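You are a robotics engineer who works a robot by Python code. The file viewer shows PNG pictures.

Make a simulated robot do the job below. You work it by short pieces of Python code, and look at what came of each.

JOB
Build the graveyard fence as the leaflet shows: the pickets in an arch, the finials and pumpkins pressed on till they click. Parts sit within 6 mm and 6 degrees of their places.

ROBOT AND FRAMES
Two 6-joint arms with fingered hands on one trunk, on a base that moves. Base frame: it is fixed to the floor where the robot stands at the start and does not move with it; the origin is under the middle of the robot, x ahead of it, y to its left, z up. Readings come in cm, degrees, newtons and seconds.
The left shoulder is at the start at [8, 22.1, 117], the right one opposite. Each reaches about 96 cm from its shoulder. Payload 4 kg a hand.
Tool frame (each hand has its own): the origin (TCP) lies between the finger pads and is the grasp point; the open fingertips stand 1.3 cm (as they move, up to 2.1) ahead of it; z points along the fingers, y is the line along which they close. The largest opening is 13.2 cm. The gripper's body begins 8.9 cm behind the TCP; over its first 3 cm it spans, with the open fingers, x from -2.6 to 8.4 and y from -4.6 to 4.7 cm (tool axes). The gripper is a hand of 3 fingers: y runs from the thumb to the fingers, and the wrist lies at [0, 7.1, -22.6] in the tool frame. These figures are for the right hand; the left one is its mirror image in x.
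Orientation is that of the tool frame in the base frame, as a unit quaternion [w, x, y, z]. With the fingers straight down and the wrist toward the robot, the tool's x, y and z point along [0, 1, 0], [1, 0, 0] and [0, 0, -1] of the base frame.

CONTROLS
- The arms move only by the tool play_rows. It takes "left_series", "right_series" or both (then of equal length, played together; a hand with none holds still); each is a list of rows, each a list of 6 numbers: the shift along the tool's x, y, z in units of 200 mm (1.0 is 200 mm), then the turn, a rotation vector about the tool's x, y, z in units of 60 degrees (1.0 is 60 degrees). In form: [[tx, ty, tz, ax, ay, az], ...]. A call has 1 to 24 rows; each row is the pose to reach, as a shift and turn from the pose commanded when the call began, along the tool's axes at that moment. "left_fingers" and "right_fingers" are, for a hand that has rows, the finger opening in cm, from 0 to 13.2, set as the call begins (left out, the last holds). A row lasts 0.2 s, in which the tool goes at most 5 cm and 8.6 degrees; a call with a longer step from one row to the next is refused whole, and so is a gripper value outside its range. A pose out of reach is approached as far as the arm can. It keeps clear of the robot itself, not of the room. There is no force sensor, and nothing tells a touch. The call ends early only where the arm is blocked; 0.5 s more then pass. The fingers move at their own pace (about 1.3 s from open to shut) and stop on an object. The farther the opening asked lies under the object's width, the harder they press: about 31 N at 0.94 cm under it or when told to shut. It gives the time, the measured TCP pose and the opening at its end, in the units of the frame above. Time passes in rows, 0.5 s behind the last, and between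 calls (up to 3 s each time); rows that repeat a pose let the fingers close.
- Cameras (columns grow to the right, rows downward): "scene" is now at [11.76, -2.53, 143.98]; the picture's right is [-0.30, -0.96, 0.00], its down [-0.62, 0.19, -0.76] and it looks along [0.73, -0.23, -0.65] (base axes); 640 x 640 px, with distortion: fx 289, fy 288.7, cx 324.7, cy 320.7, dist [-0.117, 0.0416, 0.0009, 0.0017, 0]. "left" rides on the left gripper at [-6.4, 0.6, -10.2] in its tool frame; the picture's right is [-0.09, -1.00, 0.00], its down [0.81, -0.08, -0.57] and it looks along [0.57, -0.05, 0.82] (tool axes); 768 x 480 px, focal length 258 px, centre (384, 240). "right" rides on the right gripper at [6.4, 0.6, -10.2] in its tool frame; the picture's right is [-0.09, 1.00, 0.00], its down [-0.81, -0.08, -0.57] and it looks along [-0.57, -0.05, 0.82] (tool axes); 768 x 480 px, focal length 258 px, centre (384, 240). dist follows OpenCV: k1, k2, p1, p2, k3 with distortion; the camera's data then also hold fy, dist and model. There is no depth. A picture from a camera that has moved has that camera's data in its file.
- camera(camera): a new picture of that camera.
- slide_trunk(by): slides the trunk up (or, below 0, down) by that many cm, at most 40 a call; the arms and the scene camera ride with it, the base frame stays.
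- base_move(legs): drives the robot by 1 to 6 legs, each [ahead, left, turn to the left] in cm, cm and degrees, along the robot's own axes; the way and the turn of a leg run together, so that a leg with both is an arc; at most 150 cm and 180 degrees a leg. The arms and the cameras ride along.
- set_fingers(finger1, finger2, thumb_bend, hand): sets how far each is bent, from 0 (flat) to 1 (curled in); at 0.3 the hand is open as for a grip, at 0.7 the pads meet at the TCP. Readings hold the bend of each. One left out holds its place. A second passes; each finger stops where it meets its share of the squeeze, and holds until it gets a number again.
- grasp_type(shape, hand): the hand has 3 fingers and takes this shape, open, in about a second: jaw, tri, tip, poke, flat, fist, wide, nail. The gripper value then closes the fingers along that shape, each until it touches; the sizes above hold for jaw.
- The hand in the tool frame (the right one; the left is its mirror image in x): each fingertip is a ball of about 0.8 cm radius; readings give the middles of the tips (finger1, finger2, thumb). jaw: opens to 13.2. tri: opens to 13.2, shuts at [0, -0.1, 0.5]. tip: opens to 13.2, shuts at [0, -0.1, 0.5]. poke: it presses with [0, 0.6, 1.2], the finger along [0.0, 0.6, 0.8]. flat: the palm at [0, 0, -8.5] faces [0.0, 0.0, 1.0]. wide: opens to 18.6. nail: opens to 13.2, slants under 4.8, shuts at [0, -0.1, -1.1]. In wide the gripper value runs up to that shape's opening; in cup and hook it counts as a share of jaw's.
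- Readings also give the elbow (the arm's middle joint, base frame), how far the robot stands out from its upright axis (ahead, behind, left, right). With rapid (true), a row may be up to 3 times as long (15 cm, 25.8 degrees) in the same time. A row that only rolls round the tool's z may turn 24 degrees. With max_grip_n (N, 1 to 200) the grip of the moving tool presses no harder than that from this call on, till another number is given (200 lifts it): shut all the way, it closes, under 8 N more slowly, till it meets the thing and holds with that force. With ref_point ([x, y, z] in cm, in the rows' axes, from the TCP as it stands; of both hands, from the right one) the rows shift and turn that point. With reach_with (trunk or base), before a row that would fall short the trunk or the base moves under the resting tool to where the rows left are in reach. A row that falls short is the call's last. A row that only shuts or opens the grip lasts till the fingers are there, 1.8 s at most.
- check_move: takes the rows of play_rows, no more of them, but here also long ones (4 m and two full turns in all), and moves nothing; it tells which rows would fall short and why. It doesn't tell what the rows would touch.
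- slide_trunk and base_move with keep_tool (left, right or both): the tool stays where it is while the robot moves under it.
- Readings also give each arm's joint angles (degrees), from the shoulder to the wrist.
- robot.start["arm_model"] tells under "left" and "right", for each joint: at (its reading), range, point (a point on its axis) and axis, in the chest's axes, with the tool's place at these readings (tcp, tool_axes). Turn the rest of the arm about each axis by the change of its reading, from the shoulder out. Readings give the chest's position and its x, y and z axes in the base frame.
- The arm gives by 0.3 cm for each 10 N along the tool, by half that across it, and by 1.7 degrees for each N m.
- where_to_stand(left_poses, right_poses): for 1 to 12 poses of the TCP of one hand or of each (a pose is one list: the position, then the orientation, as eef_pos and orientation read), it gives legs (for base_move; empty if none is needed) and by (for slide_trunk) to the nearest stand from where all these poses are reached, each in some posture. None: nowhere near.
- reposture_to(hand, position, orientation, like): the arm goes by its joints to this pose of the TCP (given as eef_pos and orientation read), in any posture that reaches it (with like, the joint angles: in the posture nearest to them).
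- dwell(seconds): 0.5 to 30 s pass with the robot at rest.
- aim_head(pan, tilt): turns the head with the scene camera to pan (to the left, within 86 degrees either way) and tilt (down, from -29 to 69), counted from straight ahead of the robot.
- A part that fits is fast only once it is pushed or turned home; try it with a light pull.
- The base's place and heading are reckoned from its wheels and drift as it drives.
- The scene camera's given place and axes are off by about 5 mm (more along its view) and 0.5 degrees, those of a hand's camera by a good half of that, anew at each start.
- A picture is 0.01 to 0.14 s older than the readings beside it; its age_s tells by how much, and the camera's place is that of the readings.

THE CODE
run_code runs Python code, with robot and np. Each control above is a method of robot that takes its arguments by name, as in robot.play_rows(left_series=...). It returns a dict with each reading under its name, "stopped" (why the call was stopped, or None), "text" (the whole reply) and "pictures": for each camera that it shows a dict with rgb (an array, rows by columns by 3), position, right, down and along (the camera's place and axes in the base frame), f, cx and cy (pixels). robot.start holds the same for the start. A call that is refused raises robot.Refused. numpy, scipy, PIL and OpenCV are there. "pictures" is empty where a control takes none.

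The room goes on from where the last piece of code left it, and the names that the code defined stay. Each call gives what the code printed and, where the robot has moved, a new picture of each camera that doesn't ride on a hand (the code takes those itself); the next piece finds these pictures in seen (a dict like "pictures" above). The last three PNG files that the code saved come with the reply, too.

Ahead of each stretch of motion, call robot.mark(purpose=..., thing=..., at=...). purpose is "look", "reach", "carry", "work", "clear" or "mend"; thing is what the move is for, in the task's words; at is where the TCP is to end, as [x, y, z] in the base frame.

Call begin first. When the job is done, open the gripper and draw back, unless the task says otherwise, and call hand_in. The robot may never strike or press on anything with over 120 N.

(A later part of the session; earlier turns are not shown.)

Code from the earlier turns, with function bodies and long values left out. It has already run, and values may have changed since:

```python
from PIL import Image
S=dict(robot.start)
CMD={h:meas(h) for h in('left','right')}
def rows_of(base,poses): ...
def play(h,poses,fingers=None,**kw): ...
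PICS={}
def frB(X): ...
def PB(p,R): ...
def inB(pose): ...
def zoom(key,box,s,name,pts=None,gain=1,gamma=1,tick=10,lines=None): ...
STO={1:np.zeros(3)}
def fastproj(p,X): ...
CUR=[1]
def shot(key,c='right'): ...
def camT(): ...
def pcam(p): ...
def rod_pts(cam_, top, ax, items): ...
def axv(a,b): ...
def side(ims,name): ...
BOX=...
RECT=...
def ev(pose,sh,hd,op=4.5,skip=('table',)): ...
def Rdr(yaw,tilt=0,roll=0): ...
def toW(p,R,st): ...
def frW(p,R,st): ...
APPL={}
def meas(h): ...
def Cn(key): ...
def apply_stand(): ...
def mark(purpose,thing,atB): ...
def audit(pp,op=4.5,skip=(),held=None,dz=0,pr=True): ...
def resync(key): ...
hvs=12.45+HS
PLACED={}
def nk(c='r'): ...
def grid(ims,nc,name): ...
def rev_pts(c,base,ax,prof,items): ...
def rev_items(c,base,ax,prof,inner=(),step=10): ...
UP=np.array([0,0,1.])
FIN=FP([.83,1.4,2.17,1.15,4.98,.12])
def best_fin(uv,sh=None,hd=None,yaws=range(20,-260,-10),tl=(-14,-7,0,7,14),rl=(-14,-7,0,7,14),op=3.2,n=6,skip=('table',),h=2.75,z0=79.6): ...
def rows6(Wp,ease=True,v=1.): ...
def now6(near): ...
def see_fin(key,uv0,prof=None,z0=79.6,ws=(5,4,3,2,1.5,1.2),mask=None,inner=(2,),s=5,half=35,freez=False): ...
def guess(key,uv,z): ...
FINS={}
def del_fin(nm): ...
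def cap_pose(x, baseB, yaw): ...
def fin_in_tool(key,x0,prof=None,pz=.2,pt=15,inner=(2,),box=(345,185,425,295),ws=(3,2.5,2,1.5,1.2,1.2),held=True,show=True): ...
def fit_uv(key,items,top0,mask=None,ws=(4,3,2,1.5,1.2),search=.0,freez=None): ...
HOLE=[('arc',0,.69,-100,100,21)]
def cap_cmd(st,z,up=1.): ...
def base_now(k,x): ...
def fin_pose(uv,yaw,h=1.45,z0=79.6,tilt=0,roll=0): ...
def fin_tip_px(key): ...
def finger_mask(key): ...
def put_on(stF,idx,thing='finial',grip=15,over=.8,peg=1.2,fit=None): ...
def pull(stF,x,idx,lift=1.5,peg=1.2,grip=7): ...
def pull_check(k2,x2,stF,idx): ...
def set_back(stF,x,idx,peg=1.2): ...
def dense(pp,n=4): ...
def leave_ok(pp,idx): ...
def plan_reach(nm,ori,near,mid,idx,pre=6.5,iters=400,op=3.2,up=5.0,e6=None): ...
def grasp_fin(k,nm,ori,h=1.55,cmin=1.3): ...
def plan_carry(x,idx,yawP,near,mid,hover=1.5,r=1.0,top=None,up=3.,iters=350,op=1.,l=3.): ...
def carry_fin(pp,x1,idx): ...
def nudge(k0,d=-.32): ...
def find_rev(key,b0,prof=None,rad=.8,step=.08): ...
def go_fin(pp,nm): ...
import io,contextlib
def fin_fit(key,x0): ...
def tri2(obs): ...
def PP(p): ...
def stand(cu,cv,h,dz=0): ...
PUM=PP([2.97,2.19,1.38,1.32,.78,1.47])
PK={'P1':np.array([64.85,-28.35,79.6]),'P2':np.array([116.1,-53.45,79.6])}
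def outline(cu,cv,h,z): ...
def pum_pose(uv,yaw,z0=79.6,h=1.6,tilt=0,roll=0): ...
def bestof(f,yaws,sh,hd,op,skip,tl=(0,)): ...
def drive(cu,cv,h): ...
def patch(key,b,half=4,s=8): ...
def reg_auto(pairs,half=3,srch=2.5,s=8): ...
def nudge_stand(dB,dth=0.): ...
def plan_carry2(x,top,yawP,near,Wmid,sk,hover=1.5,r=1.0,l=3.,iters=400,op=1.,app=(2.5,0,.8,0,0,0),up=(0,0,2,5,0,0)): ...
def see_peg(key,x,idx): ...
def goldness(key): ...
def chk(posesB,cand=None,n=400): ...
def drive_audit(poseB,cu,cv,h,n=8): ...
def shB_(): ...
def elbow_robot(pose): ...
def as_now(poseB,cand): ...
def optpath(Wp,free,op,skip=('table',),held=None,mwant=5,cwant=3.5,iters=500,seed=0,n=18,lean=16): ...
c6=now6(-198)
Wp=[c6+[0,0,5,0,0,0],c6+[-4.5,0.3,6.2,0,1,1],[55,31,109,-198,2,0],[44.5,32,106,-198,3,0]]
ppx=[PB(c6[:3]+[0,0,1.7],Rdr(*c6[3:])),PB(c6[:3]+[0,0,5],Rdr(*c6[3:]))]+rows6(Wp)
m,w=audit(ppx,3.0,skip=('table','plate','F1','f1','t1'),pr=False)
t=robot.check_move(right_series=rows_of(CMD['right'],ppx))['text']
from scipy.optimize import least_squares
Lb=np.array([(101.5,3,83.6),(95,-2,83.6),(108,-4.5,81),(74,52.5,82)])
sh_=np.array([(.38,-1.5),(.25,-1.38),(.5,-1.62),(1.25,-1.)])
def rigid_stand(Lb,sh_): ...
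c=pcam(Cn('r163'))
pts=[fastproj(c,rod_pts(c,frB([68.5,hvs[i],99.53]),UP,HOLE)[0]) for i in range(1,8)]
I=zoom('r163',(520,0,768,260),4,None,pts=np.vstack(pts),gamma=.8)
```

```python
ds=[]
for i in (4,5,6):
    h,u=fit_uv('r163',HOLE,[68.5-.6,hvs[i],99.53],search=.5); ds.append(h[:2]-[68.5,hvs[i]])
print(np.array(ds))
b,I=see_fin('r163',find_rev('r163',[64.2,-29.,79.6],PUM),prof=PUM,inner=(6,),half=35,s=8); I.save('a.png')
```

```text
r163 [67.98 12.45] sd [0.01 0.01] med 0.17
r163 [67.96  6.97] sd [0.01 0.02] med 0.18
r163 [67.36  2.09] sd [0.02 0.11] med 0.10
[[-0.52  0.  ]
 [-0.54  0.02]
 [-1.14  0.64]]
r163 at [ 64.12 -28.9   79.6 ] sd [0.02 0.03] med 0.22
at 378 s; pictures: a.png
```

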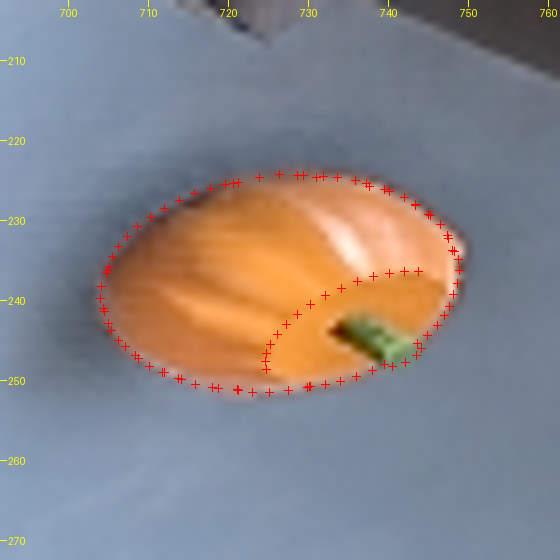

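```python
nudge_stand([.55,.1]); resync('r163')
PK['P1']=np.array([64.75,-28.6,79.6])
print(best_fin(FINS['B'][:2],yaws=range(-50,-121,-10),h=1.6,skip=('table','plate','fB','tB')))
e6=np.r_[fin_pose(FINS['B'][:2],-82)[0]+[0,0,6.5],-82,0,0]
Wp=[now6(-240),[53.6,-2.8,92,-188,-3.6,-11],[56.8,-17.9,84.7,-158,-1.9,-10.8],[63.6,-37.6,91.1,-118.7,4.5,-5.6],e6]
print(BOX,RECT)
Wp=optpath(Wp,[1,2,3],3.2,skip=('plate',),iters=600,cwant=4.)
pp=rows6(Wp); audit(pp,3.2,skip=('plate',))
for i in range(0,len(pp),24): pass
print(robot.check_move(right_series=rows_of(CMD['right'],pp[:24]))['text'][:400])
```

```text
stand 4 [ 1.09  0.33 -0.23] centre [ 28.46   0.05 157.84] shoulder [ 42.71 -18.54 157.86] heading 18.3
[(np.float64(2.4), -50, 0, 0, 12.4, (2.4, 'leaf', 'thc')), (np.float64(2.7), -60, 7, 7, 10.9, (3.0, 'leaf', 'thc')), (np.float64(3.2), -70, 0, 0, 18.0, (3.2, 'leaf', 'thc')), (np.float64(3.2), -80, 0, 0, 28.1, (3.2, 'leaf', 'f2c')), (np.float64(2.9), -90, 0, 0, 26.3, (2.9, 'leaf', 'f2c')), (np.float64(2.6), -100, 0, 0, 24.0, (2.6, 'leaf', 'f2c')), (np.float64(2.3), -110, 0, 0, 21.2, (2.3, 'leaf', 'f2c')), (np.float64(2.1), -120, 0, 0, 17.9, (2.1, 'leaf', 'f2c'))]
{'sill': ([122.5, -52, 95.1], [140, 90, 98.0]), 'wall': ([126, -200, 0], [140, 200, 96]), 'wall2': ([126, -200, 0], [140, -49, 300]), 'glass': ([137, -200, 0], [150, 200, 300]), 'side': ([-200, -90, 0], [200, -68, 300]), 'table': ([57.5, -65.3, 76], [124.5, 200, 79.6]), 'rack': ([92.8, -18.3, 79], [104.45, 6.6, 83.65]), 'fbase': ([64.5, -13.5, 79], [72.3, 38.4, 83.8]), 'lantern': ([76, -12, 79], [90, 7.5, 85]), 'rail1': ([66.6, -12, 87.7], [70.3, 37, 89]), 'rail2': ([67.2, -12, 98.3], [69.9, 37, 99.55]), 'plate': ([71, -58.5, 79], [90.8, -16, 80.0])} {'leaf': (array([ 71.4, -15.9,  79.8]), array([ -1., -42.,   0.]),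 array([15.5, -0.1, 26.6])), 'leaf2': (array([102. ,  12. ,  79.8]), array([-1., 42.,  0.]), array([15.5,  0. , 26.6]))}
cost 12.18 iters 599
[[  57.4   24.8  106.1 -239.6    2.8   -0.1]
 [  53.8   -1.2   94.2 -190.5   -8.4   -8.5]
 [  57.5  -17.9   85.8 -157.2   -3.7   -7.5]
 [  65.1  -35.2   91.2 -121.2    2.8   -4.7]
 [  65.9  -56.9   88.   -82.     0.     0. ]]
0 [ 56.76  22.83 105.2 ] m 30 D 49.5 [-45. 106.  35. -85. 123.] [(5.8, 'f3', 'f1a'), (6.3, 't2', 'cam')]
1 [ 55.71  18.87 103.48] m 27 D 47.7 [-45. 109.  34. -88. 115.] [(6.8, 'f3', 'f1a'), (6.9, 't2', 'cam')]
2 [ 54.94  14.93 101.73] m 25 D 46.2 [-44. 112.  34. -90. 105.] [(7.3, 'f3', 'cam'), (7.7, 't3', 'cam')]
3 [54.41 11.02 99.95] m 24 D 45.1 [-42. 115.  34. -91.  95.] [(8.1, 'f5', 'f1a'), (8.5, 'rail2', 'f1b')]
4 [54.08  7.13 98.15] m 22 D 44.5 [-39. 116.  34. -93.  83.] [(8.2, 'f5', 'f1a'), (8.4, 'rail2', 'f1b')]
5 [53.9   3.25 96.34] m 19 D 44.4 [-33. 116.  33. -96.  69.] [(8.3, 'f6', 'f1a'), (8.4, 'rail2', 'f1a')]
6 [53.84 -0.6  94.5 ] m 16 D 44.9 [-26. 115.  31. -99.  54.] [(8.2, 'rail2', 'f1a'), (8.5, 'f6', 'f1a')]
7 [54.05 -4.45 92.38] m 11 D 46.2 [ -17.  113.   26. -104.   37.] [(7.9, 'rail2', 'f1a'), (8.0, 'f7', 'f1a')]
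8 [54.74 -8.27 89.87] m 7 D 48.4 [  -6.  108.   18. -108.   18.] [(6.5, 'postR', 'wrist'), (7.5, 'rail2', 'f2a')]
9 [ 55.75 -12.07  87.55] m 5 D 51.0 [   5.  102.    8. -110.   -1.] [(4.7, 'postR', 'wrist'), (5.9, 'rail1', 'f2b')]
10 [ 56.88 -15.82  86.05] m 5 D 53.0 [  14.   98.   -3. -110.  -17.] [(3.7, 'postR', 'wrist'), (5.0, 'fbase', 'f2c')]
11 [ 58.08 -19.52  85.92] m 5 D 53.9 [  21.   96.  -13. -110.  -32.] [(4.5, 'postR', 'wrist'), (5.0, 'table', 'f2c')]
12 [ 59.85 -23.08  86.97] m 5 D 54.1 [  26.   95.  -21. -110.  -45.] [(4.5, 'P1', 'f2c'), (6.0, 'table', 'f2c')]
13 [ 61.91 -26.59  88.59] m 6 D 54.0 [  29.   95.  -29. -109.  -57.] [(4.4, 'P1', 'f2c'), (7.5, 'table', 'f2c')]
14 [ 63.77 -30.15  90.17] m 9 D 53.8 [  33.   96.  -36. -106.  -68.] [(5.9, 'P1', 'f2c'), (8.1, 'leaf', 'f2b')]
15 [ 64.96 -33.84  91.14] m 15 D 53.7 [  37.   96.  -40. -100.  -78.] [(7.1, 'P1', 'f1c'), (7.8, 'leaf', 'f2b')]
16 [ 65.3  -37.74  91.19] m 25 D 53.9 [ 43.  95. -43. -90. -88.] [(7.6, 'leaf', 'f2c'), (8.3, 'P1', 'f1c')]
17 [ 65.52 -41.78  91.  ] m 35 D 54.5 [ 49.  94. -43. -80. -97.] [(7.4, 'leaf', 'f2c'), (9.9, 'table', 'f2c')]
18 [ 65.7  -45.95  90.57] m 46 D 55.4 [  56.   92.  -41.  -69. -108.] [(7.2, 'leaf', 'f2c'), (8.8, 'tB', 'thc')]
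19 [ 65.82 -50.24  89.85] m 44 D 57.0 [  63.   88.  -37.  -59. -119.] [(5.2, 'tB', 'thc'), (6.7, 'fB', 'thc')]
20 [ 65.88 -54.65  88.75] m 37 D 59.4 [  70.   81.  -30.  -49. -133.] [(2.9, 'tB', 'thc'), (5.0, 'fB', 'thc')]
21 [ 65.89 -56.9   88.05] m 31 D 60.9 [  73.   77.  -25.  -45. -141.] [(2.7, 'tB', 'f2c'), (4.4, 'fB', 'f2c')]
rows 22 min margin 5.0 worst (2.7, 'tB', 'f2c')
every row is in reach
right fingertips at the last pose, as now bent (base frame): [[52.7, -65.7, 87.6], [55.1, -65.8, 87.6], [53.7, -70.4, 87.7]]
at 378 s; pictures: scene
```

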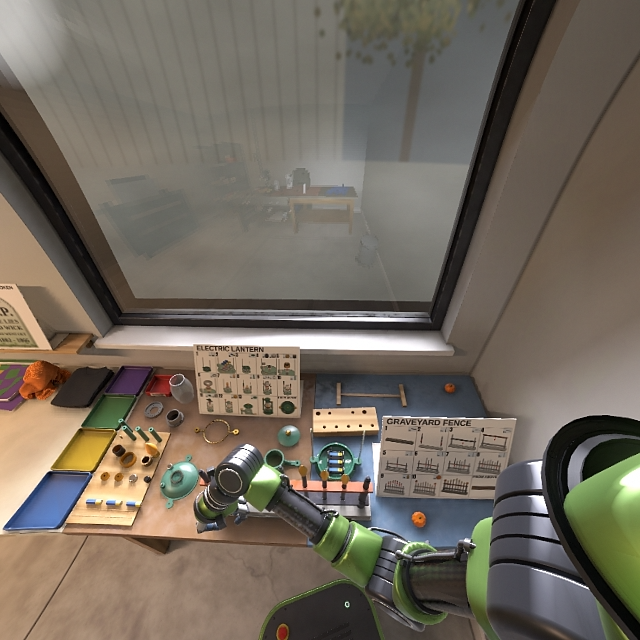

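```python
k,I=go_fin(pp,'B'); I.save('a.png'); Image.fromarray(PICS[k]['rgb']).save('b.png'); print(k,FINS['B'],S['right_joints'] if 'right_joints' in S else [x for x in S if 'joint' in x])
```

```text
right t 382.7 at [ 54.75 -67.91  88.18] dev [ 0.09 -0.14  0.13] rot dev [0.12 0.11 0.12] open 3.23 chest z 158.0
r162 at [ 66.04 -56.3   79.6 ] sd [0.01 0.01] med 0.22
r162 [ 66.04 -56.3   79.6 ] ['left_joint angles', 'right_joint angles', "right joints allow a turn about the tool's z of", "left joints allow a turn about the tool's z of"]
at 383 s; pictures: scene, a.png, b.png
```

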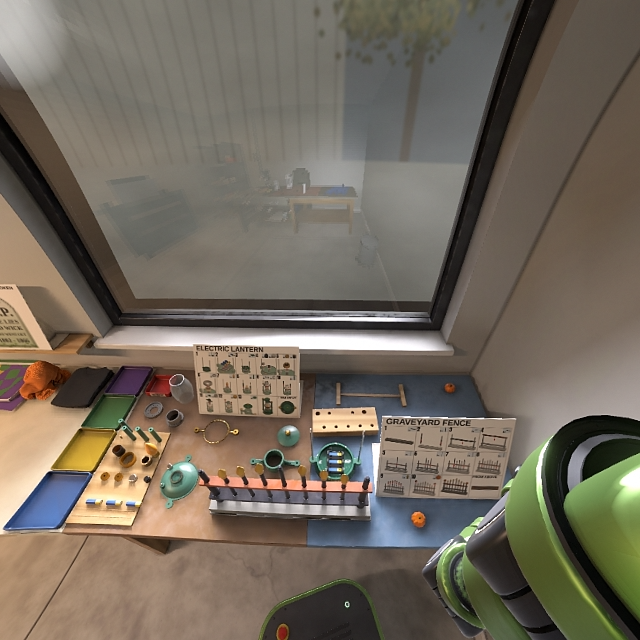

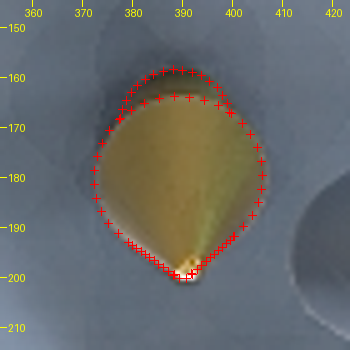

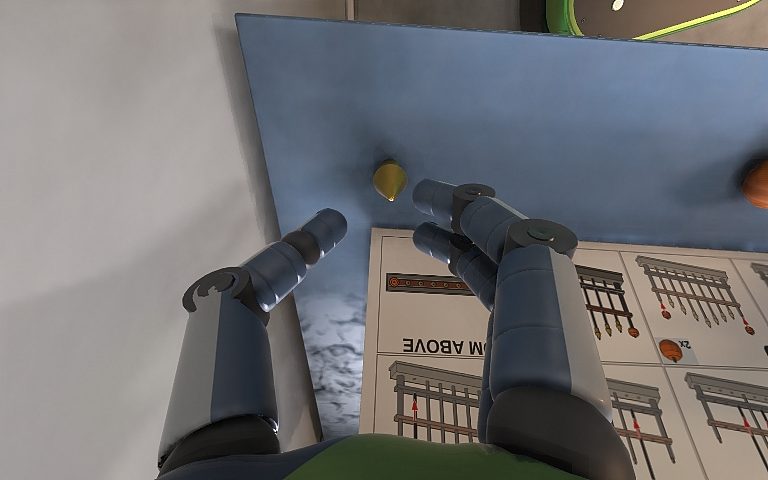

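```python
x1,ims=grasp_fin(k,'B',(-82,0,0),h=1.6,cmin=1.3); side(ims,'a.png') if False else grid(ims,2,'a.png'); print(x1)
```

```text
rows 3 min margin 27.1 worst (2.8, 'leaf', 'f2c')
right t 384.0 at [ 55.08 -67.54  81.78] dev [0.08 0.03 0.22] rot dev [ 0.21 -0.07  0.18] open 3.23 chest z 158.0
r163 base in tool [0.2  0.37 2.  ] tilt [0.5  0.07] sd [0.02 0.01 0.05 0.44 0.19] med 0.28 85
axis at the fingertips [0.18 0.37]
right t 386.1 at [ 55.05 -67.51  81.74] dev [0.05 0.06 0.18] rot dev [ 0.1  -0.06  0.18] open 0.73 chest z 158.0
[[1.16, 1.28, 0.55], [-1.21, 0.47, 0.39], [-0.02, -1.4, 0.4]]
r164 base in tool [-0.44  0.29  1.96] tilt [-6.38 -0.16] score 0.278
[-0.44  0.29  1.96 -6.38 -0.16]
at 386 s; pictures: scene, a.png
```

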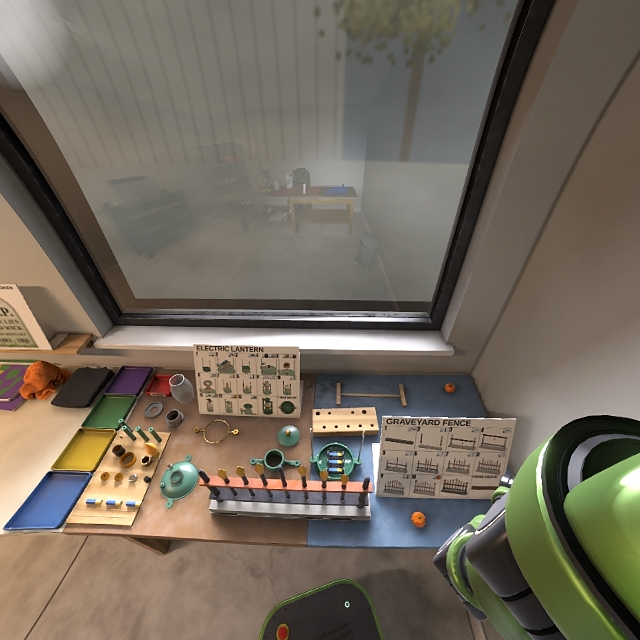

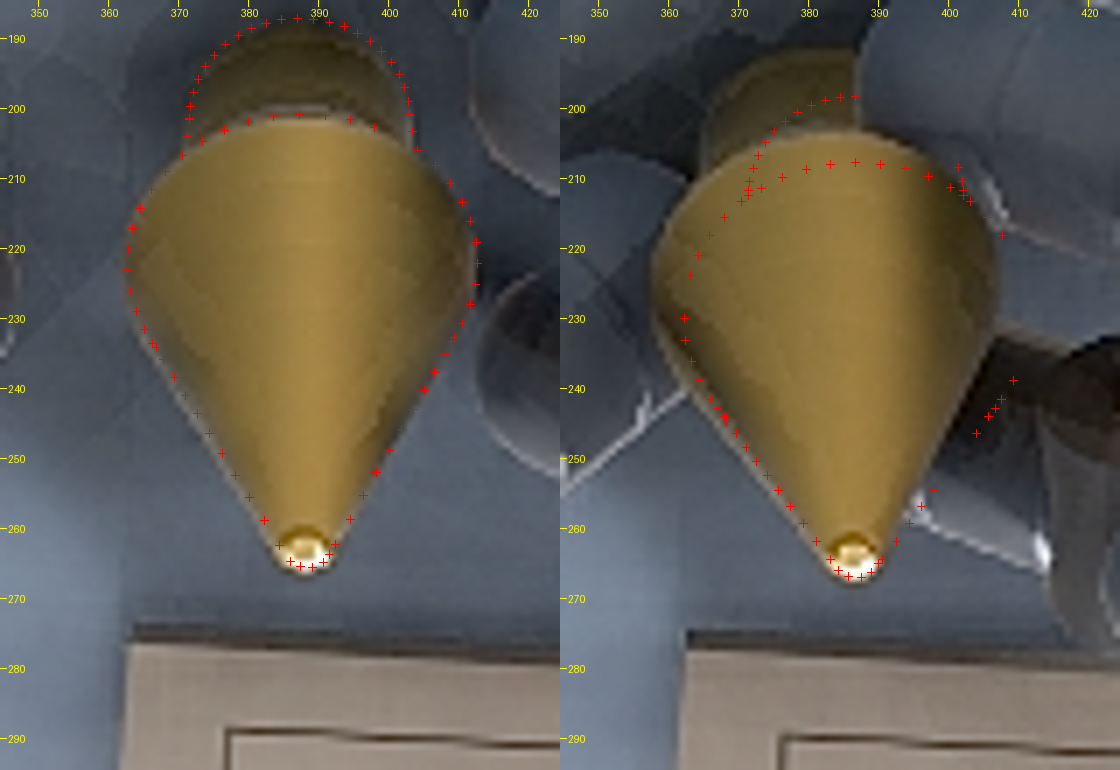

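```python
best=[]
for x0 in ([0.05,0.05,2.0,-.5,-2.],[0.0,0.1,1.95,-1,-1.5],[0.1,0.0,2.0,0.5,-3.]):
    x,I=fin_in_tool('r164',x0,ws=(2.5,2,2,1.5,1.2,1.2)); best.append(I)
grid(best,3,'a.png')
for kk in sorted([q for q in PICS if q[0]=='r' and q[1:].isdigit() and 120<int(q[1:])<166],key=lambda q:int(q[1:])):
    s_=PICS[kk]['S']
    if s_['right_opening']<1.5: print(kk,s_['right_opening'],s_['right_fingertips'])
```

```text
r164 base in tool [ 0.03 -0.04  1.9 ] tilt [-2.12 -4.25] sd [0.03 0.01 0.06 0.41 0.24] med 0.23 79
r164 base in tool [ 0.04 -0.04  1.86] tilt [-2.2  -4.21] sd [0.03 0.01 0.06 0.4  0.24] med 0.24 79
r164 base in tool [ 0.02 -0.04  1.93] tilt [-2.05 -4.25] sd [0.03 0.01 0.06 0.42 0.25] med 0.21 77
r121 1.14 [[1.2, 1.19, 0.48], [-1.17, 1.43, 0.53], [-0.04, -1.12, 0.3]]
r122 0.94 [[1.24, 1.12, 0.5], [-1.13, 1.37, 0.42], [0.01, -1.19, 0.41]]
r123 0.94 [[1.24, 1.12, 0.5], [-1.13, 1.37, 0.42], [0.01, -1.19, 0.41]]
r124 0.94 [[1.19, 1.01, 0.41], [-1.2, 1.2, 0.35], [-0.05, -1.02, 0.2]]
r125 0.84 [[1.17, 1.1, 0.53], [-1.13, 1.24, 0.54], [0.04, -1.11, 0.34]]
r129 0.86 [[1.24, 1.07, 0.53], [-1.19, 1.26, 0.56], [-0.02, -1.07, 0.27]]
r130 0.81 [[1.18, 0.86, 0.38], [-1.19, 1.26, 0.56], [-0.05, -1.1, 0.36]]
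r131 0.81 [[1.18, 0.86, 0.38], [-1.19, 1.26, 0.56], [-0.04, -1.06, 0.28]]
r132 0.89 [[1.1, 0.61, 0.27], [-1.19, 1.3, 0.38], [0.06, -0.98, 0.31]]
r133 0.78 [[1.24, 0.8, 0.4], [-1.14, 1.41, 0.53], [0.06, -0.98, 0.31]]
r134 0.7 [[1.24, 0.8, 0.4], [-1.14, 1.41, 0.53], [-0.03, -0.99, 0.42]]
r138 0.86 [[1.15, 1.18, 0.51], [-1.22, 1.3, 0.51], [-0.02, -1.15, 0.32]]
r139 0.89 [[1.19, 1.1, 0.47], [-1.21, 1.28, 0.34], [0.06, -1.17, 0.45]]
r140 0.89 [[1.19, 1.1, 0.47], [-1.21, 1.28, 0.34], [0.06, -1.17, 0.45]]
r141 0.9 [[1.19, 0.95, 0.41], [-1.21, 1.28, 0.34], [0.06, -1.07, 0.33]]
r142 0.79 [[1.23, 0.97, 0.44], [-1.17, 1.26, 0.51], [-0.01, -1.12, 0.41]]
r146 0.78 [[1.2, 1.15, 0.55], [-1.22, 1.0, 0.45], [-0.01, -1.27, 0.32]]
r147 0.8 [[1.23, 1.21, 0.47], [-1.27, 0.96, 0.46], [-0.01, -1.27, 0.32]]
r148 0.81 [[1.23, 1.21, 0.47], [-1.27, 0.96, 0.46], [0.02, -1.28, 0.33]]
r149 0.69 [[1.24, 1.12, 0.49], [-1.19, 0.59, 0.42], [0.04, -0.89, 0.23]]
r150 0.69 [[1.24, 1.12, 0.49], [-1.19, 0.71, 0.37], [-0.1, -1.14, 0.3]]
r151 0.63 [[1.27, 0.96, 0.53], [-1.17, 0.81, 0.37], [-0.1, -1.14, 0.3]]
r156 0.96 [[1.2, 1.31, 0.46], [-1.24, 1.21, 0.5], [0.02, -1.23, 0.45]]
r157 0.81 [[1.2, 1.31, 0.46], [-1.23, 1.17, 0.51], [0.02, -1.23, 0.45]]
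r158 0.8 [[1.2, 1.31, 0.46], [-1.17, 1.0, 0.43], [0.02, -1.23, 0.45]]
r159 0.82 [[1.23, 1.12, 0.5], [-1.22, 0.96, 0.43], [0.0, -0.96, 0.22]]
r160 0.66 [[1.23, 1.12, 0.5], [-1.28, 0.96, 0.56], [0.01, -1.1, 0.38]]
r164 0.73 [[1.16, 1.28, 0.55], [-1.21, 0.47, 0.39], [-0.02, -1.4, 0.4]]
at 386 s; pictures: a.png
```

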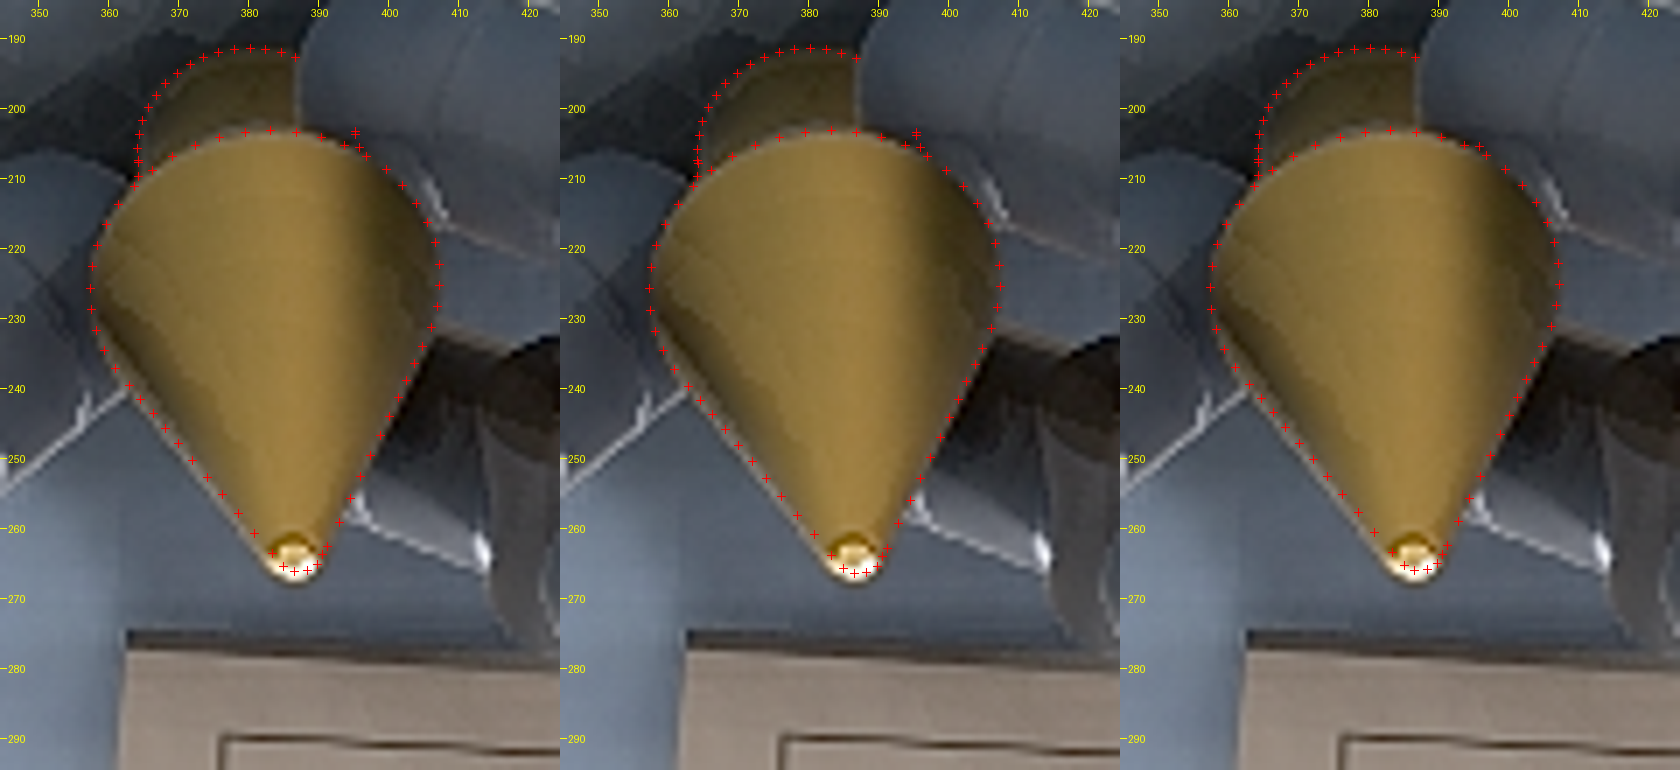

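```python
x1=np.array([.03,-.04,1.9,-2.1,-4.25])
top=PLACED[4]+[0,0,0]; print(PLACED[4])
for y in (-10,0,10,20,30):
    print(y,ev(cap_pose(x1,top+[0,0,1.5],y),*shB_(),1.,('table','F4')),ev(cap_pose(x1,top+[0,0,-2],y),*shB_(),1.,('table','F4')))
pp,m,w=plan_carry2(x1,top,8,-82,[[66,-45,97,-62,0,0],[69,-22,113,-32,0,0],[69,-3,121,-8,0,0]],('table','plate','F4'),app=(0,-2,2.5,-2,0,0),up=(0,0,2,2,0,0))
print(robot.check_move(right_series=rows_of(CMD['right'],pp[:24]))['text'][:200])
```

```text
[ 68.53  12.45 111.6 ]
-10 (7.3, (3.2, 't3', 'f2c')) (12.1, (2.1, 'f3', 'f2c'))
0 (11.7, (3.4, 't3', 'f2c')) (16.8, (2.4, 'f3', 'f2c'))
10 (15.7, (3.4, 't5', 'f1c')) (21.0, (2.3, 'f5', 'f1c'))
20 (18.9, (3.2, 't5', 'f1c')) (21.1, (2.1, 'f5', 'f1c'))
30 (10.3, (3.1, 't5', 'f1c')) (11.9, (2.0, 'f5', 'f1c'))
cost 10.53 iters 399
[[ 66.2 -56.6  81.6 -82.2   0.2   0.2]
 [ 66.2 -56.6  83.6 -80.2   0.2   0.2]
 [ 69.9 -38.3  94.4 -74.3  -0.8  -4.4]
 [ 71.5 -23.1 103.8 -47.5  -2.   -8.2]
 [ 70.5   5.5 118.   -3.3  -3.7  -1.2]
 [ 68.6  10.6 117.5   5.9  -4.2  -2.1]
 [ 68.6  12.6 115.    7.9  -4.2  -2.1]]
0 [ 66.19 -56.65  83.53] m 34 D 64.4 [  73.   66.  -28.  -36. -136.] [(3.7, 'leaf', 'f2c'), (5.6, 'side', 'tha')]
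1 [ 66.44 -55.58  86.11] m 31 D 61.9 [  71.   74.  -25.  -41. -141.] [(4.8, 'leaf', 'f2c'), (6.7, 'side', 'tha')]
2 [ 67.07 -52.76  88.21] m 32 D 59.2 [  68.   82.  -26.  -46. -140.] [(5.4, 'leaf', 'f2c'), (9.5, 'side', 'tha')]
3 [ 67.93 -48.83  90.  ] m 36 D 56.5 [  62.   89.  -28.  -52. -136.] [(5.7, 'leaf', 'f2c'), (13.4, 'side', 'tha')]
4 [ 68.82 -44.46  91.67] m 41 D 54.1 [  55.   95.  -31.  -59. -131.] [(5.8, 'leaf', 'f2c'), (14.4, 'P1', 'f2b')]
5 [ 69.59 -40.27  93.41] m 45 D 51.9 [  47.  100.  -33.  -65. -127.] [(6.2, 'leaf', 'f2c'), (13.0, 'P1', 'f1c')]
6 [ 70.12 -36.8   95.38] m 42 D 49.7 [  41.  105.  -34.  -71. -126.] [(6.8, 'leaf', 'f2c'), (12.8, 'P1', 'part')]
7 [ 70.6  -33.51  97.44] m 37 D 47.6 [  34.  110.  -34.  -75. -127.] [(7.6, 'leaf', 'f2c'), (13.6, 'P1', 'part')]
8 [ 71.05 -30.21  99.53] m 33 D 45.6 [  28.  114.  -34.  -79. -129.] [(8.1, 'leaf', 'thb'), (13.0, 'rail2', 'f2a')]
9 [ 71.39 -26.89 101.58] m 29 D 43.7 [  21.  118.  -34.  -82. -132.] [(8.6, 'leaf', 'thb'), (10.2, 'postR', 'f2a')]
10 [ 71.54 -23.53 103.55] m 26 D 41.9 [  14.  121.  -34.  -85. -134.] [(7.2, 'postR', 'f2a'), (8.9, 'rail2', 'f2b')]
11 [ 71.54 -20.12 105.56] m 22 D 40.2 [   7.  125.  -34.  -89. -135.] [(5.1, 'postR', 'f2b'), (7.7, 'rail2', 'f2c')]
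12 [ 71.5  -16.68 107.79] m 19 D 38.5 [   1.  128.  -34.  -92. -136.] [(3.4, 'postR', 'f2b'), (7.5, 'rail2', 'f2c')]
13 [ 71.44 -13.22 110.11] m 17 D 37.0 [  -5.  130.  -34.  -96. -137.] [(3.0, 'postR', 'f2c'), (6.1, 't7', 'f2b')]
14 [ 71.34  -9.73 112.37] m 14 D 35.9 [ -11.  133.  -33. -100. -138.] [(4.3, 'postR', 'part'), (4.9, 't7', 'f2c')]
15 [ 71.22  -6.22 114.43] m 12 D 35.3 [ -16.  134.  -33. -103. -140.] [(5.2, 't7', 'part'), (6.1, 't6', 'f2c')]
16 [ 71.05  -2.69 116.14] m 10 D 35.2 [ -21.  134.  -32. -105. -141.] [(5.0, 't6', 'f2c'), (6.5, 't7', 'part')]
17 [ 70.84   0.87 117.37] m 9 D 35.8 [ -25.  133.  -31. -106. -142.] [(5.1, 't5', 'f2c'), (5.1, 't6', 'part')]
18 [ 70.59   4.44 117.96] m 9 D 37.1 [ -29.  130.  -30. -106. -144.] [(3.8, 't5', 'part'), (5.4, 'f5', 'part')]
19 [ 69.48   8.2  117.86] m 10 D 38.7 [ -34.  127.  -29. -105. -145.] [(2.9, 't5', 'part'), (4.9, 'f5', 'part')]
20 [ 68.62  11.43 116.88] m 12 D 40.8 [ -38.  123.  -28. -103. -145.] [(3.7, 't5', 'f1c'), (4.9, 'f5', 'part')]
21 [ 68.62  12.56 115.  ] m 15 D 42.5 [ -38.  120.  -28. -100. -143.] [(3.4, 't5', 'f1c'), (3.6, 't3', 'f2c')]
rows 22 min margin 8.8 worst (2.9, 't5', 'part')
every row is in reach
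right fingertips at the last pose, as now bent (base frame): [[67.4, -1.3, 114.6], [68.1, 1.1, 114.7], [70.0, -0.2, 114.6]]
at 386 s; pictures: scene
```

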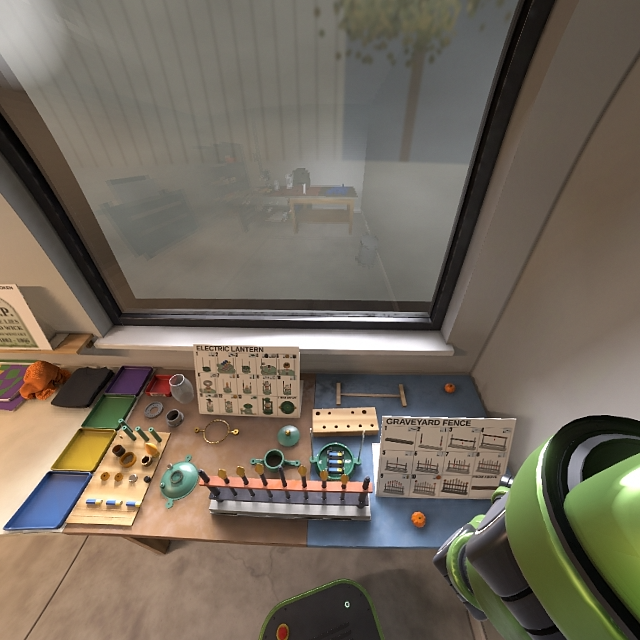

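```python
stF,ims=carry_fin(pp,x1,4); grid(ims,2,'a.png'); Image.fromarray(PICS[stF[0]]['rgb']).save('b.png'); print(stF)
```

```text
right t 391.1 at [ 69.66   0.26 114.91] dev [-0.09  0.17 -0.09] rot dev [-0.18 -0.15 -0.2 ] open 0.59 chest z 157.9
[[1.2, 1.17, 0.52], [-1.21, 0.47, 0.39], [-0.02, -1.4, 0.4]]
r165 base in tool [ 0.01 -0.04  1.75] tilt [-4.37 -4.02] score 0.388
r165 [68.76 12.57] sd [0.03 0.02] med 0.13
r165 [68.72 12.76] sd [0.01 0.02] med 0.19
fx 385 top-hole [-0.03  0.19 12.07]
tip [ 68.48  12.47 113.14] hole [ 68.72  12.76 111.6 ] tip-hole [-0.24 -0.29  1.54] lean of foot u,v deg [-0.4   1.93]
('r165', array([ 0.01, -0.04,  1.75, -4.37, -4.02]), array([ 68.72,  12.76, 111.6 ]))
at 391 s; pictures: scene, a.png, b.png
```

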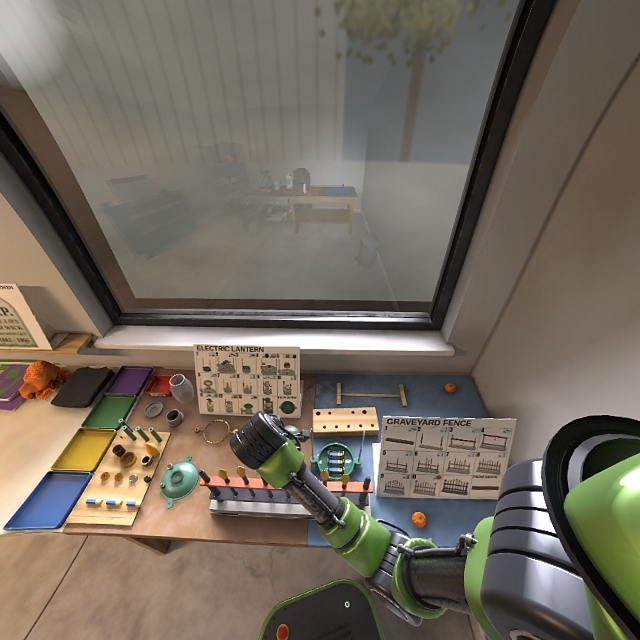

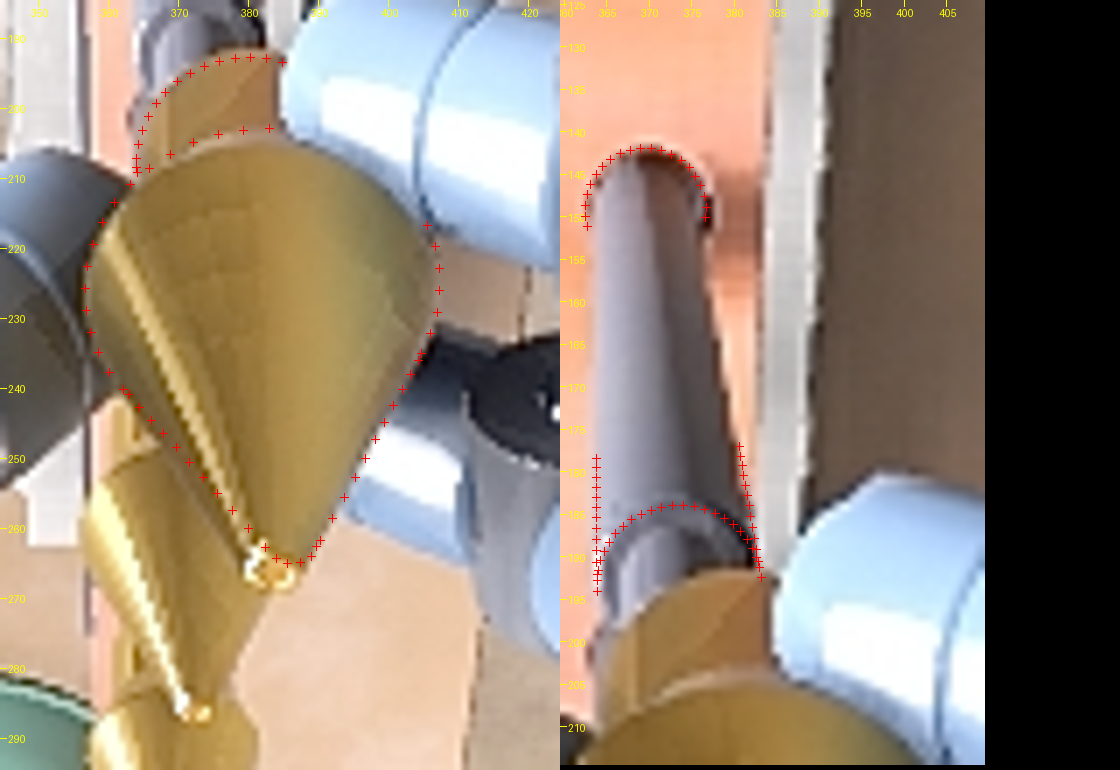

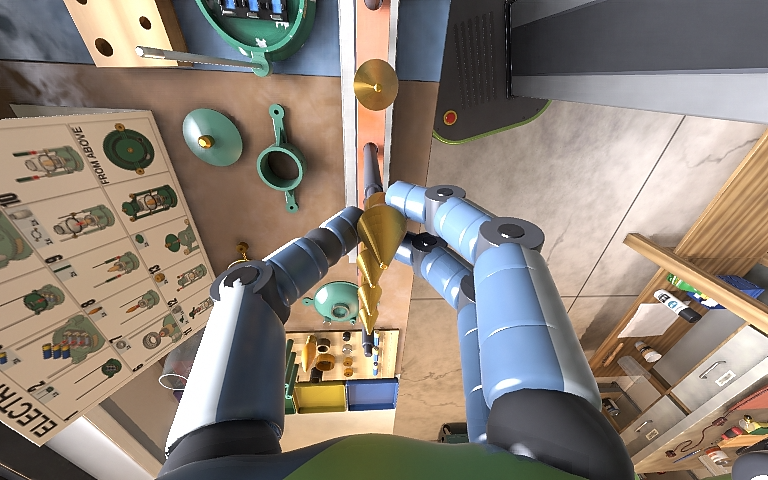

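```python
ims=[]
for x0 in ([0.03,-.04,1.9,-1.3,-3.2],[0.03,-.04,1.85,-1.,-3.]):
    x,I=fin_in_tool('r165',x0,pz=.04,ws=(1.5,1.5,1.2,1.2,1.2,1.)); ims.append(I)
ct=pcam(camT()); xm=np.array([0.03,-.05,1.9,-1.2,-3.1]); its=rev_items(ct,xm[:3],-axv(*xm[3:]),FIN,inner=(2,),step=8)
ims.append(zoom('r165',(345,185,425,295),7,None,pts=fastproj(ct,rev_pts(ct,xm[:3],-axv(*xm[3:]),FIN,its)[0]),gamma=.7))
grid(ims,3,'a.png')
```

```text
r165 base in tool [-0.04 -0.05  1.89] tilt [-1.91 -3.31] sd [0.03 0.01 0.04 0.58 0.27] med 0.21 75
r165 base in tool [0.06 0.02 1.84] tilt [-0.46 -1.83] sd [0.02 0.02 0.03 0.33 0.29] med 0.17 74
at 391 s; pictures: a.png
```

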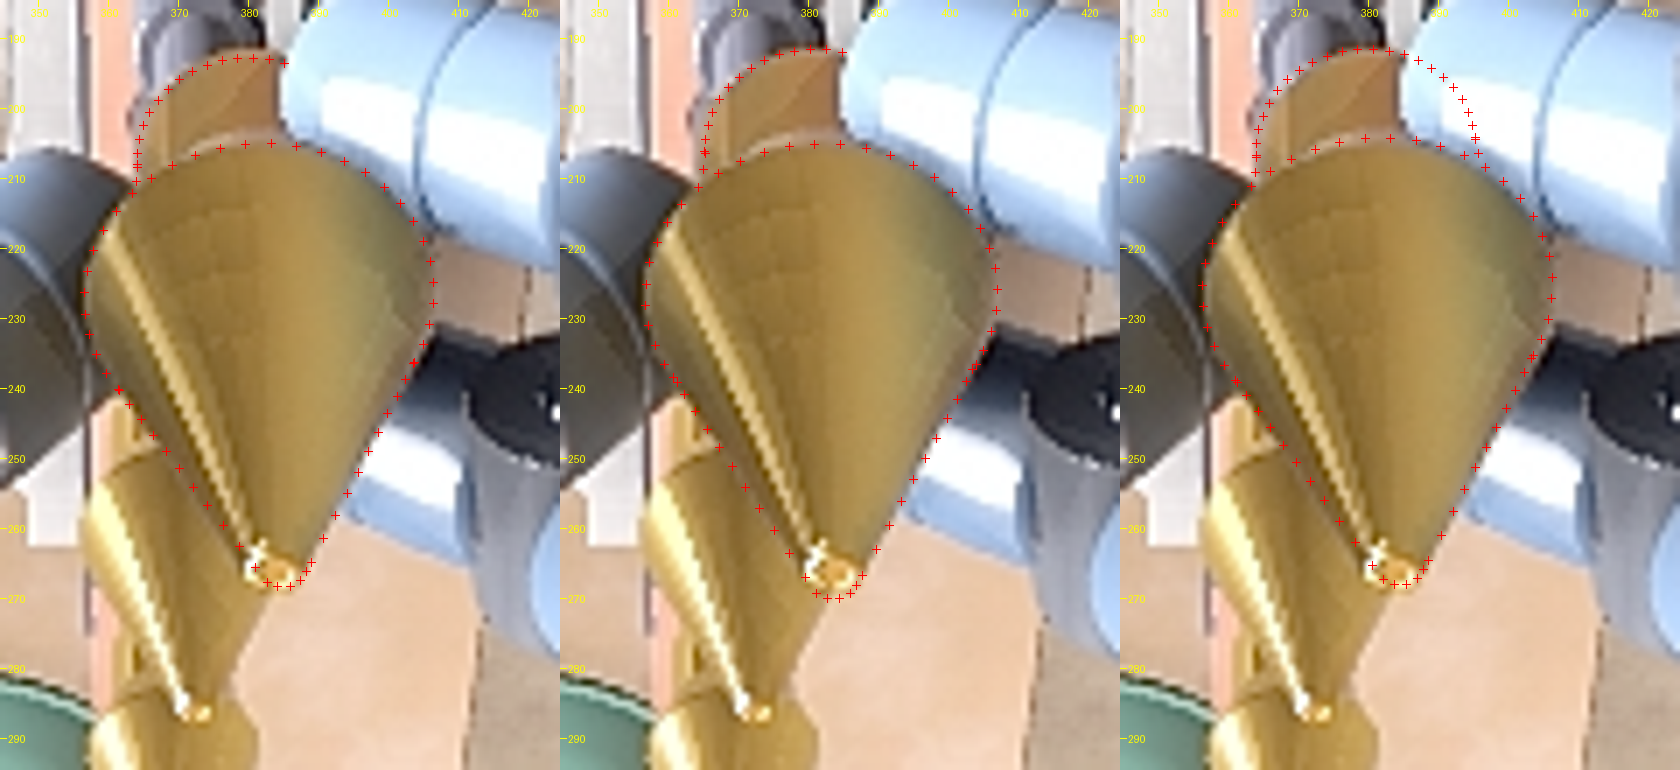

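```python
stF=('r165',np.array([.03,-.04,1.88,-1.2,-2.9]),stF[2])
print([inB(cap_cmd(stF,z))[0] for z in (112.4,110.4)])
ok,x2,ims=put_on(stF,4,grip=15,over=.95); print(ok,x2); grid(ims,2,'a.png')
```

```text
[array([ 68.82,  12.84, 114.39]), array([ 68.82,  12.84, 112.39])]
right t 393.2 at [ 69.92   0.42 113.09] dev [-0.09  0.1   0.05] rot dev [0.21 0.06 0.01] open 0.75 chest z 157.9
r166 base in tool [ 0.08 -0.05  1.71] tilt [-3.42 -3.35] score 0.391
base [ 68.75  12.72 111.43] dz 0.05
False [ 0.08 -0.05  1.71 -3.42 -3.35]
at 393 s; pictures: scene, a.png
```

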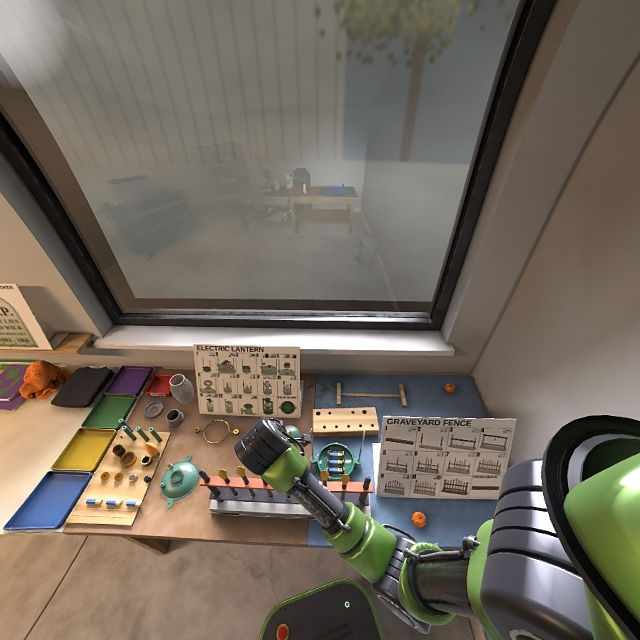

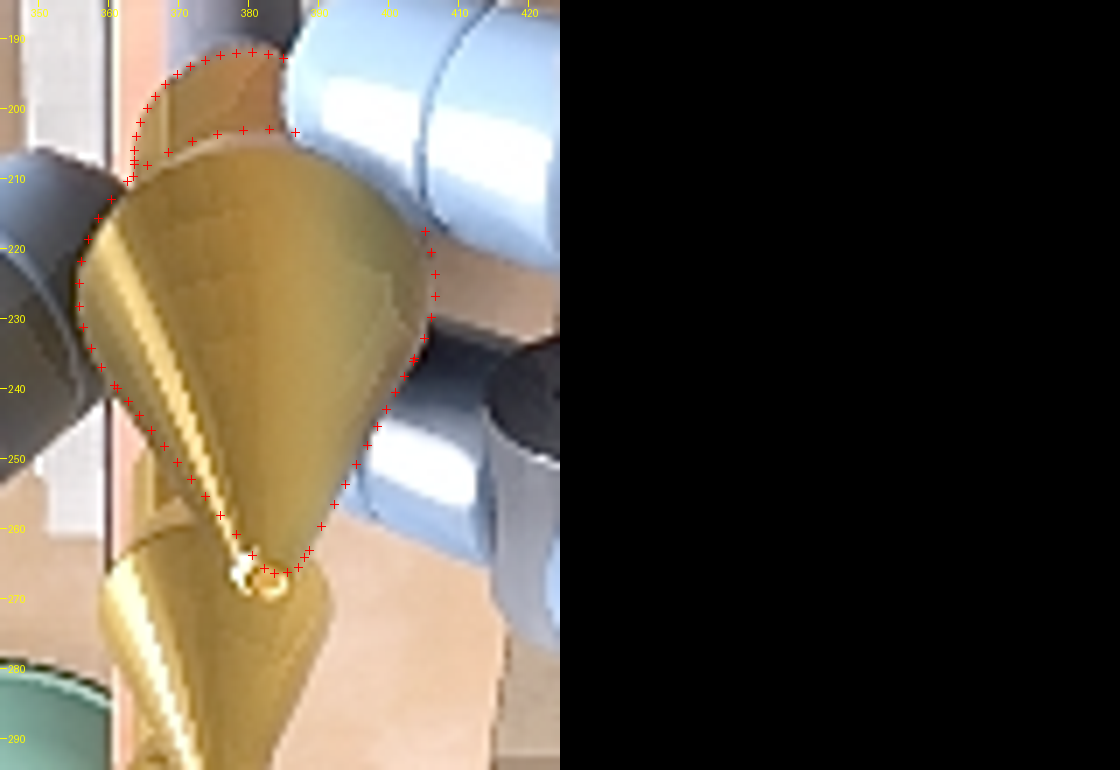

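```python
def fin_fit2(key,x0):
    outs=[]
    for d in ([0,0,0,0,0],[0,0,-.15,0,0],[0,0,-.3,0,0]):
        with contextlib.redirect_stdout(io.StringIO()): y,I=fin_in_tool(key,np.array(x0)+d,pz=.15,pt=3,ws=(2,1.5,1.2,1.2,1.2,1.))
        outs.append((y,I)); print(key,y)
    return outs
zt=111.6; seat=zt-1.15
play('right',[cap_cmd(stF,z) for z in (zt-.85,seat)]); k=nk(); shot(k)
o=fin_fit2(k,stF[1]); print([base_now(k,y) for y,_ in o]); grid([zoom('r166',(345,165,425,295),7,None,gamma=.7),zoom(k,(345,165,425,295),7,None,gamma=.7)]+[o[0][1]],3,'a.png')
```

```text
right t 393.9 at [ 69.95   0.33 112.45] dev [-0.06  0.01  0.01] rot dev [ 0.04  0.07 -0.15] open 0.75 chest z 157.9
r167 [ 0.07 -0.02  1.8  -0.15 -1.8 ]
r167 [ 0.07 -0.02  1.79 -0.26 -1.84]
r167 [ 0.08 -0.02  1.78 -0.09 -1.69]
[array([ 68.76,  12.74, 110.63]), array([ 68.76,  12.74, 110.65]), array([ 68.76,  12.73, 110.66])]
at 394 s; pictures: scene, a.png
```

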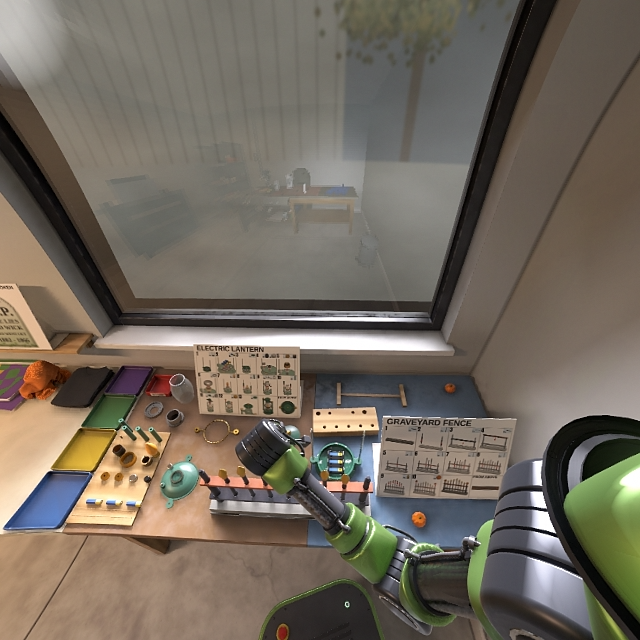

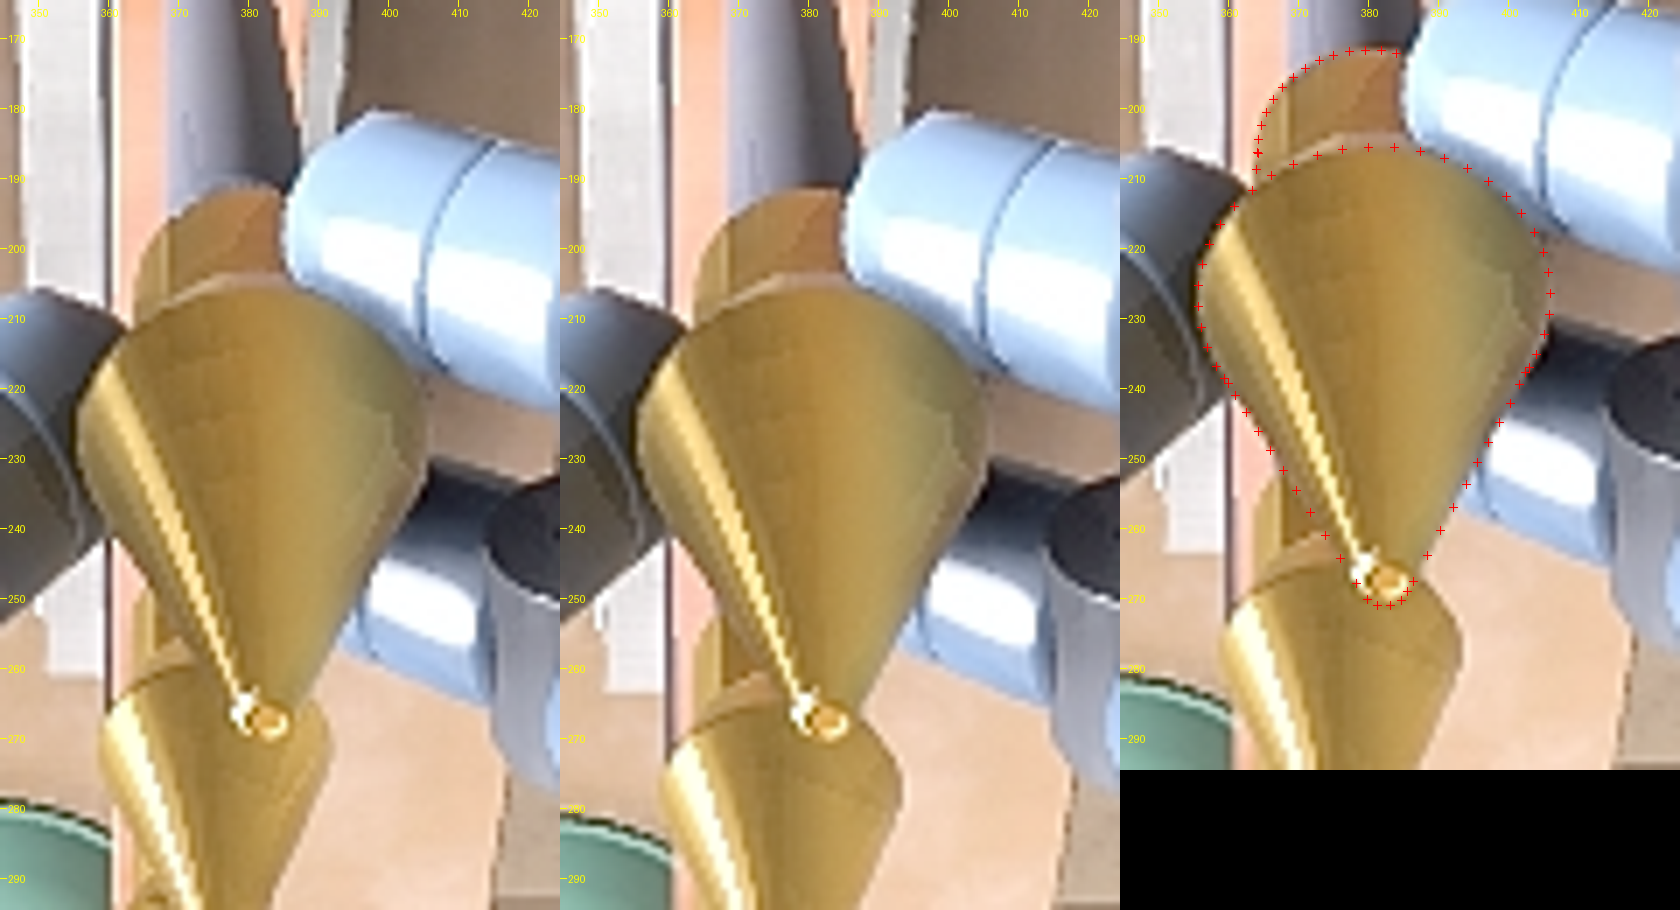

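```python
mark('work','finial',[stF[2][0],stF[2][1],seat+1.7])
play('right',[cap_cmd(stF,z) for z in(seat-.05,seat-.2,seat-.6,seat-1.,seat-1.)],fingers=0,max_grip_n=15); print(S['right_fingertips'])
k=nk(); shot(k); o=fin_fit2(k,[.07,-.02,1.8,-.3,-1.8]); print([base_now(k,y) for y,_ in o]); grid([zoom('r167',(345,165,425,295),7,None,gamma=.7),zoom(k,(345,165,425,295),7,None,gamma=.7)]+[o[0][1]],3,'a.png')
```

```text
right t 395.3 at [ 70.14   0.3  112.15] dev [ 0.13 -0.02  0.71] rot dev [ 0.2  -0.26 -0.06] open 0.72 chest z 157.81
[[1.2, 1.01, 0.5], [-1.22, 0.13, 0.22], [-0.01, -1.13, 0.33]]
r168 [-0.04 -0.04  1.94 -0.94 -2.7 ]
r168 [ 0.07  0.01  1.76  0.13 -1.46]
r168 [ 0.24 -0.04  1.38  0.92 -1.95]
[array([ 68.81,  12.92, 110.  ]), array([ 68.78,  12.81, 110.19]), array([ 68.87,  12.66, 110.57])]
at 395 s; pictures: scene, a.png
```

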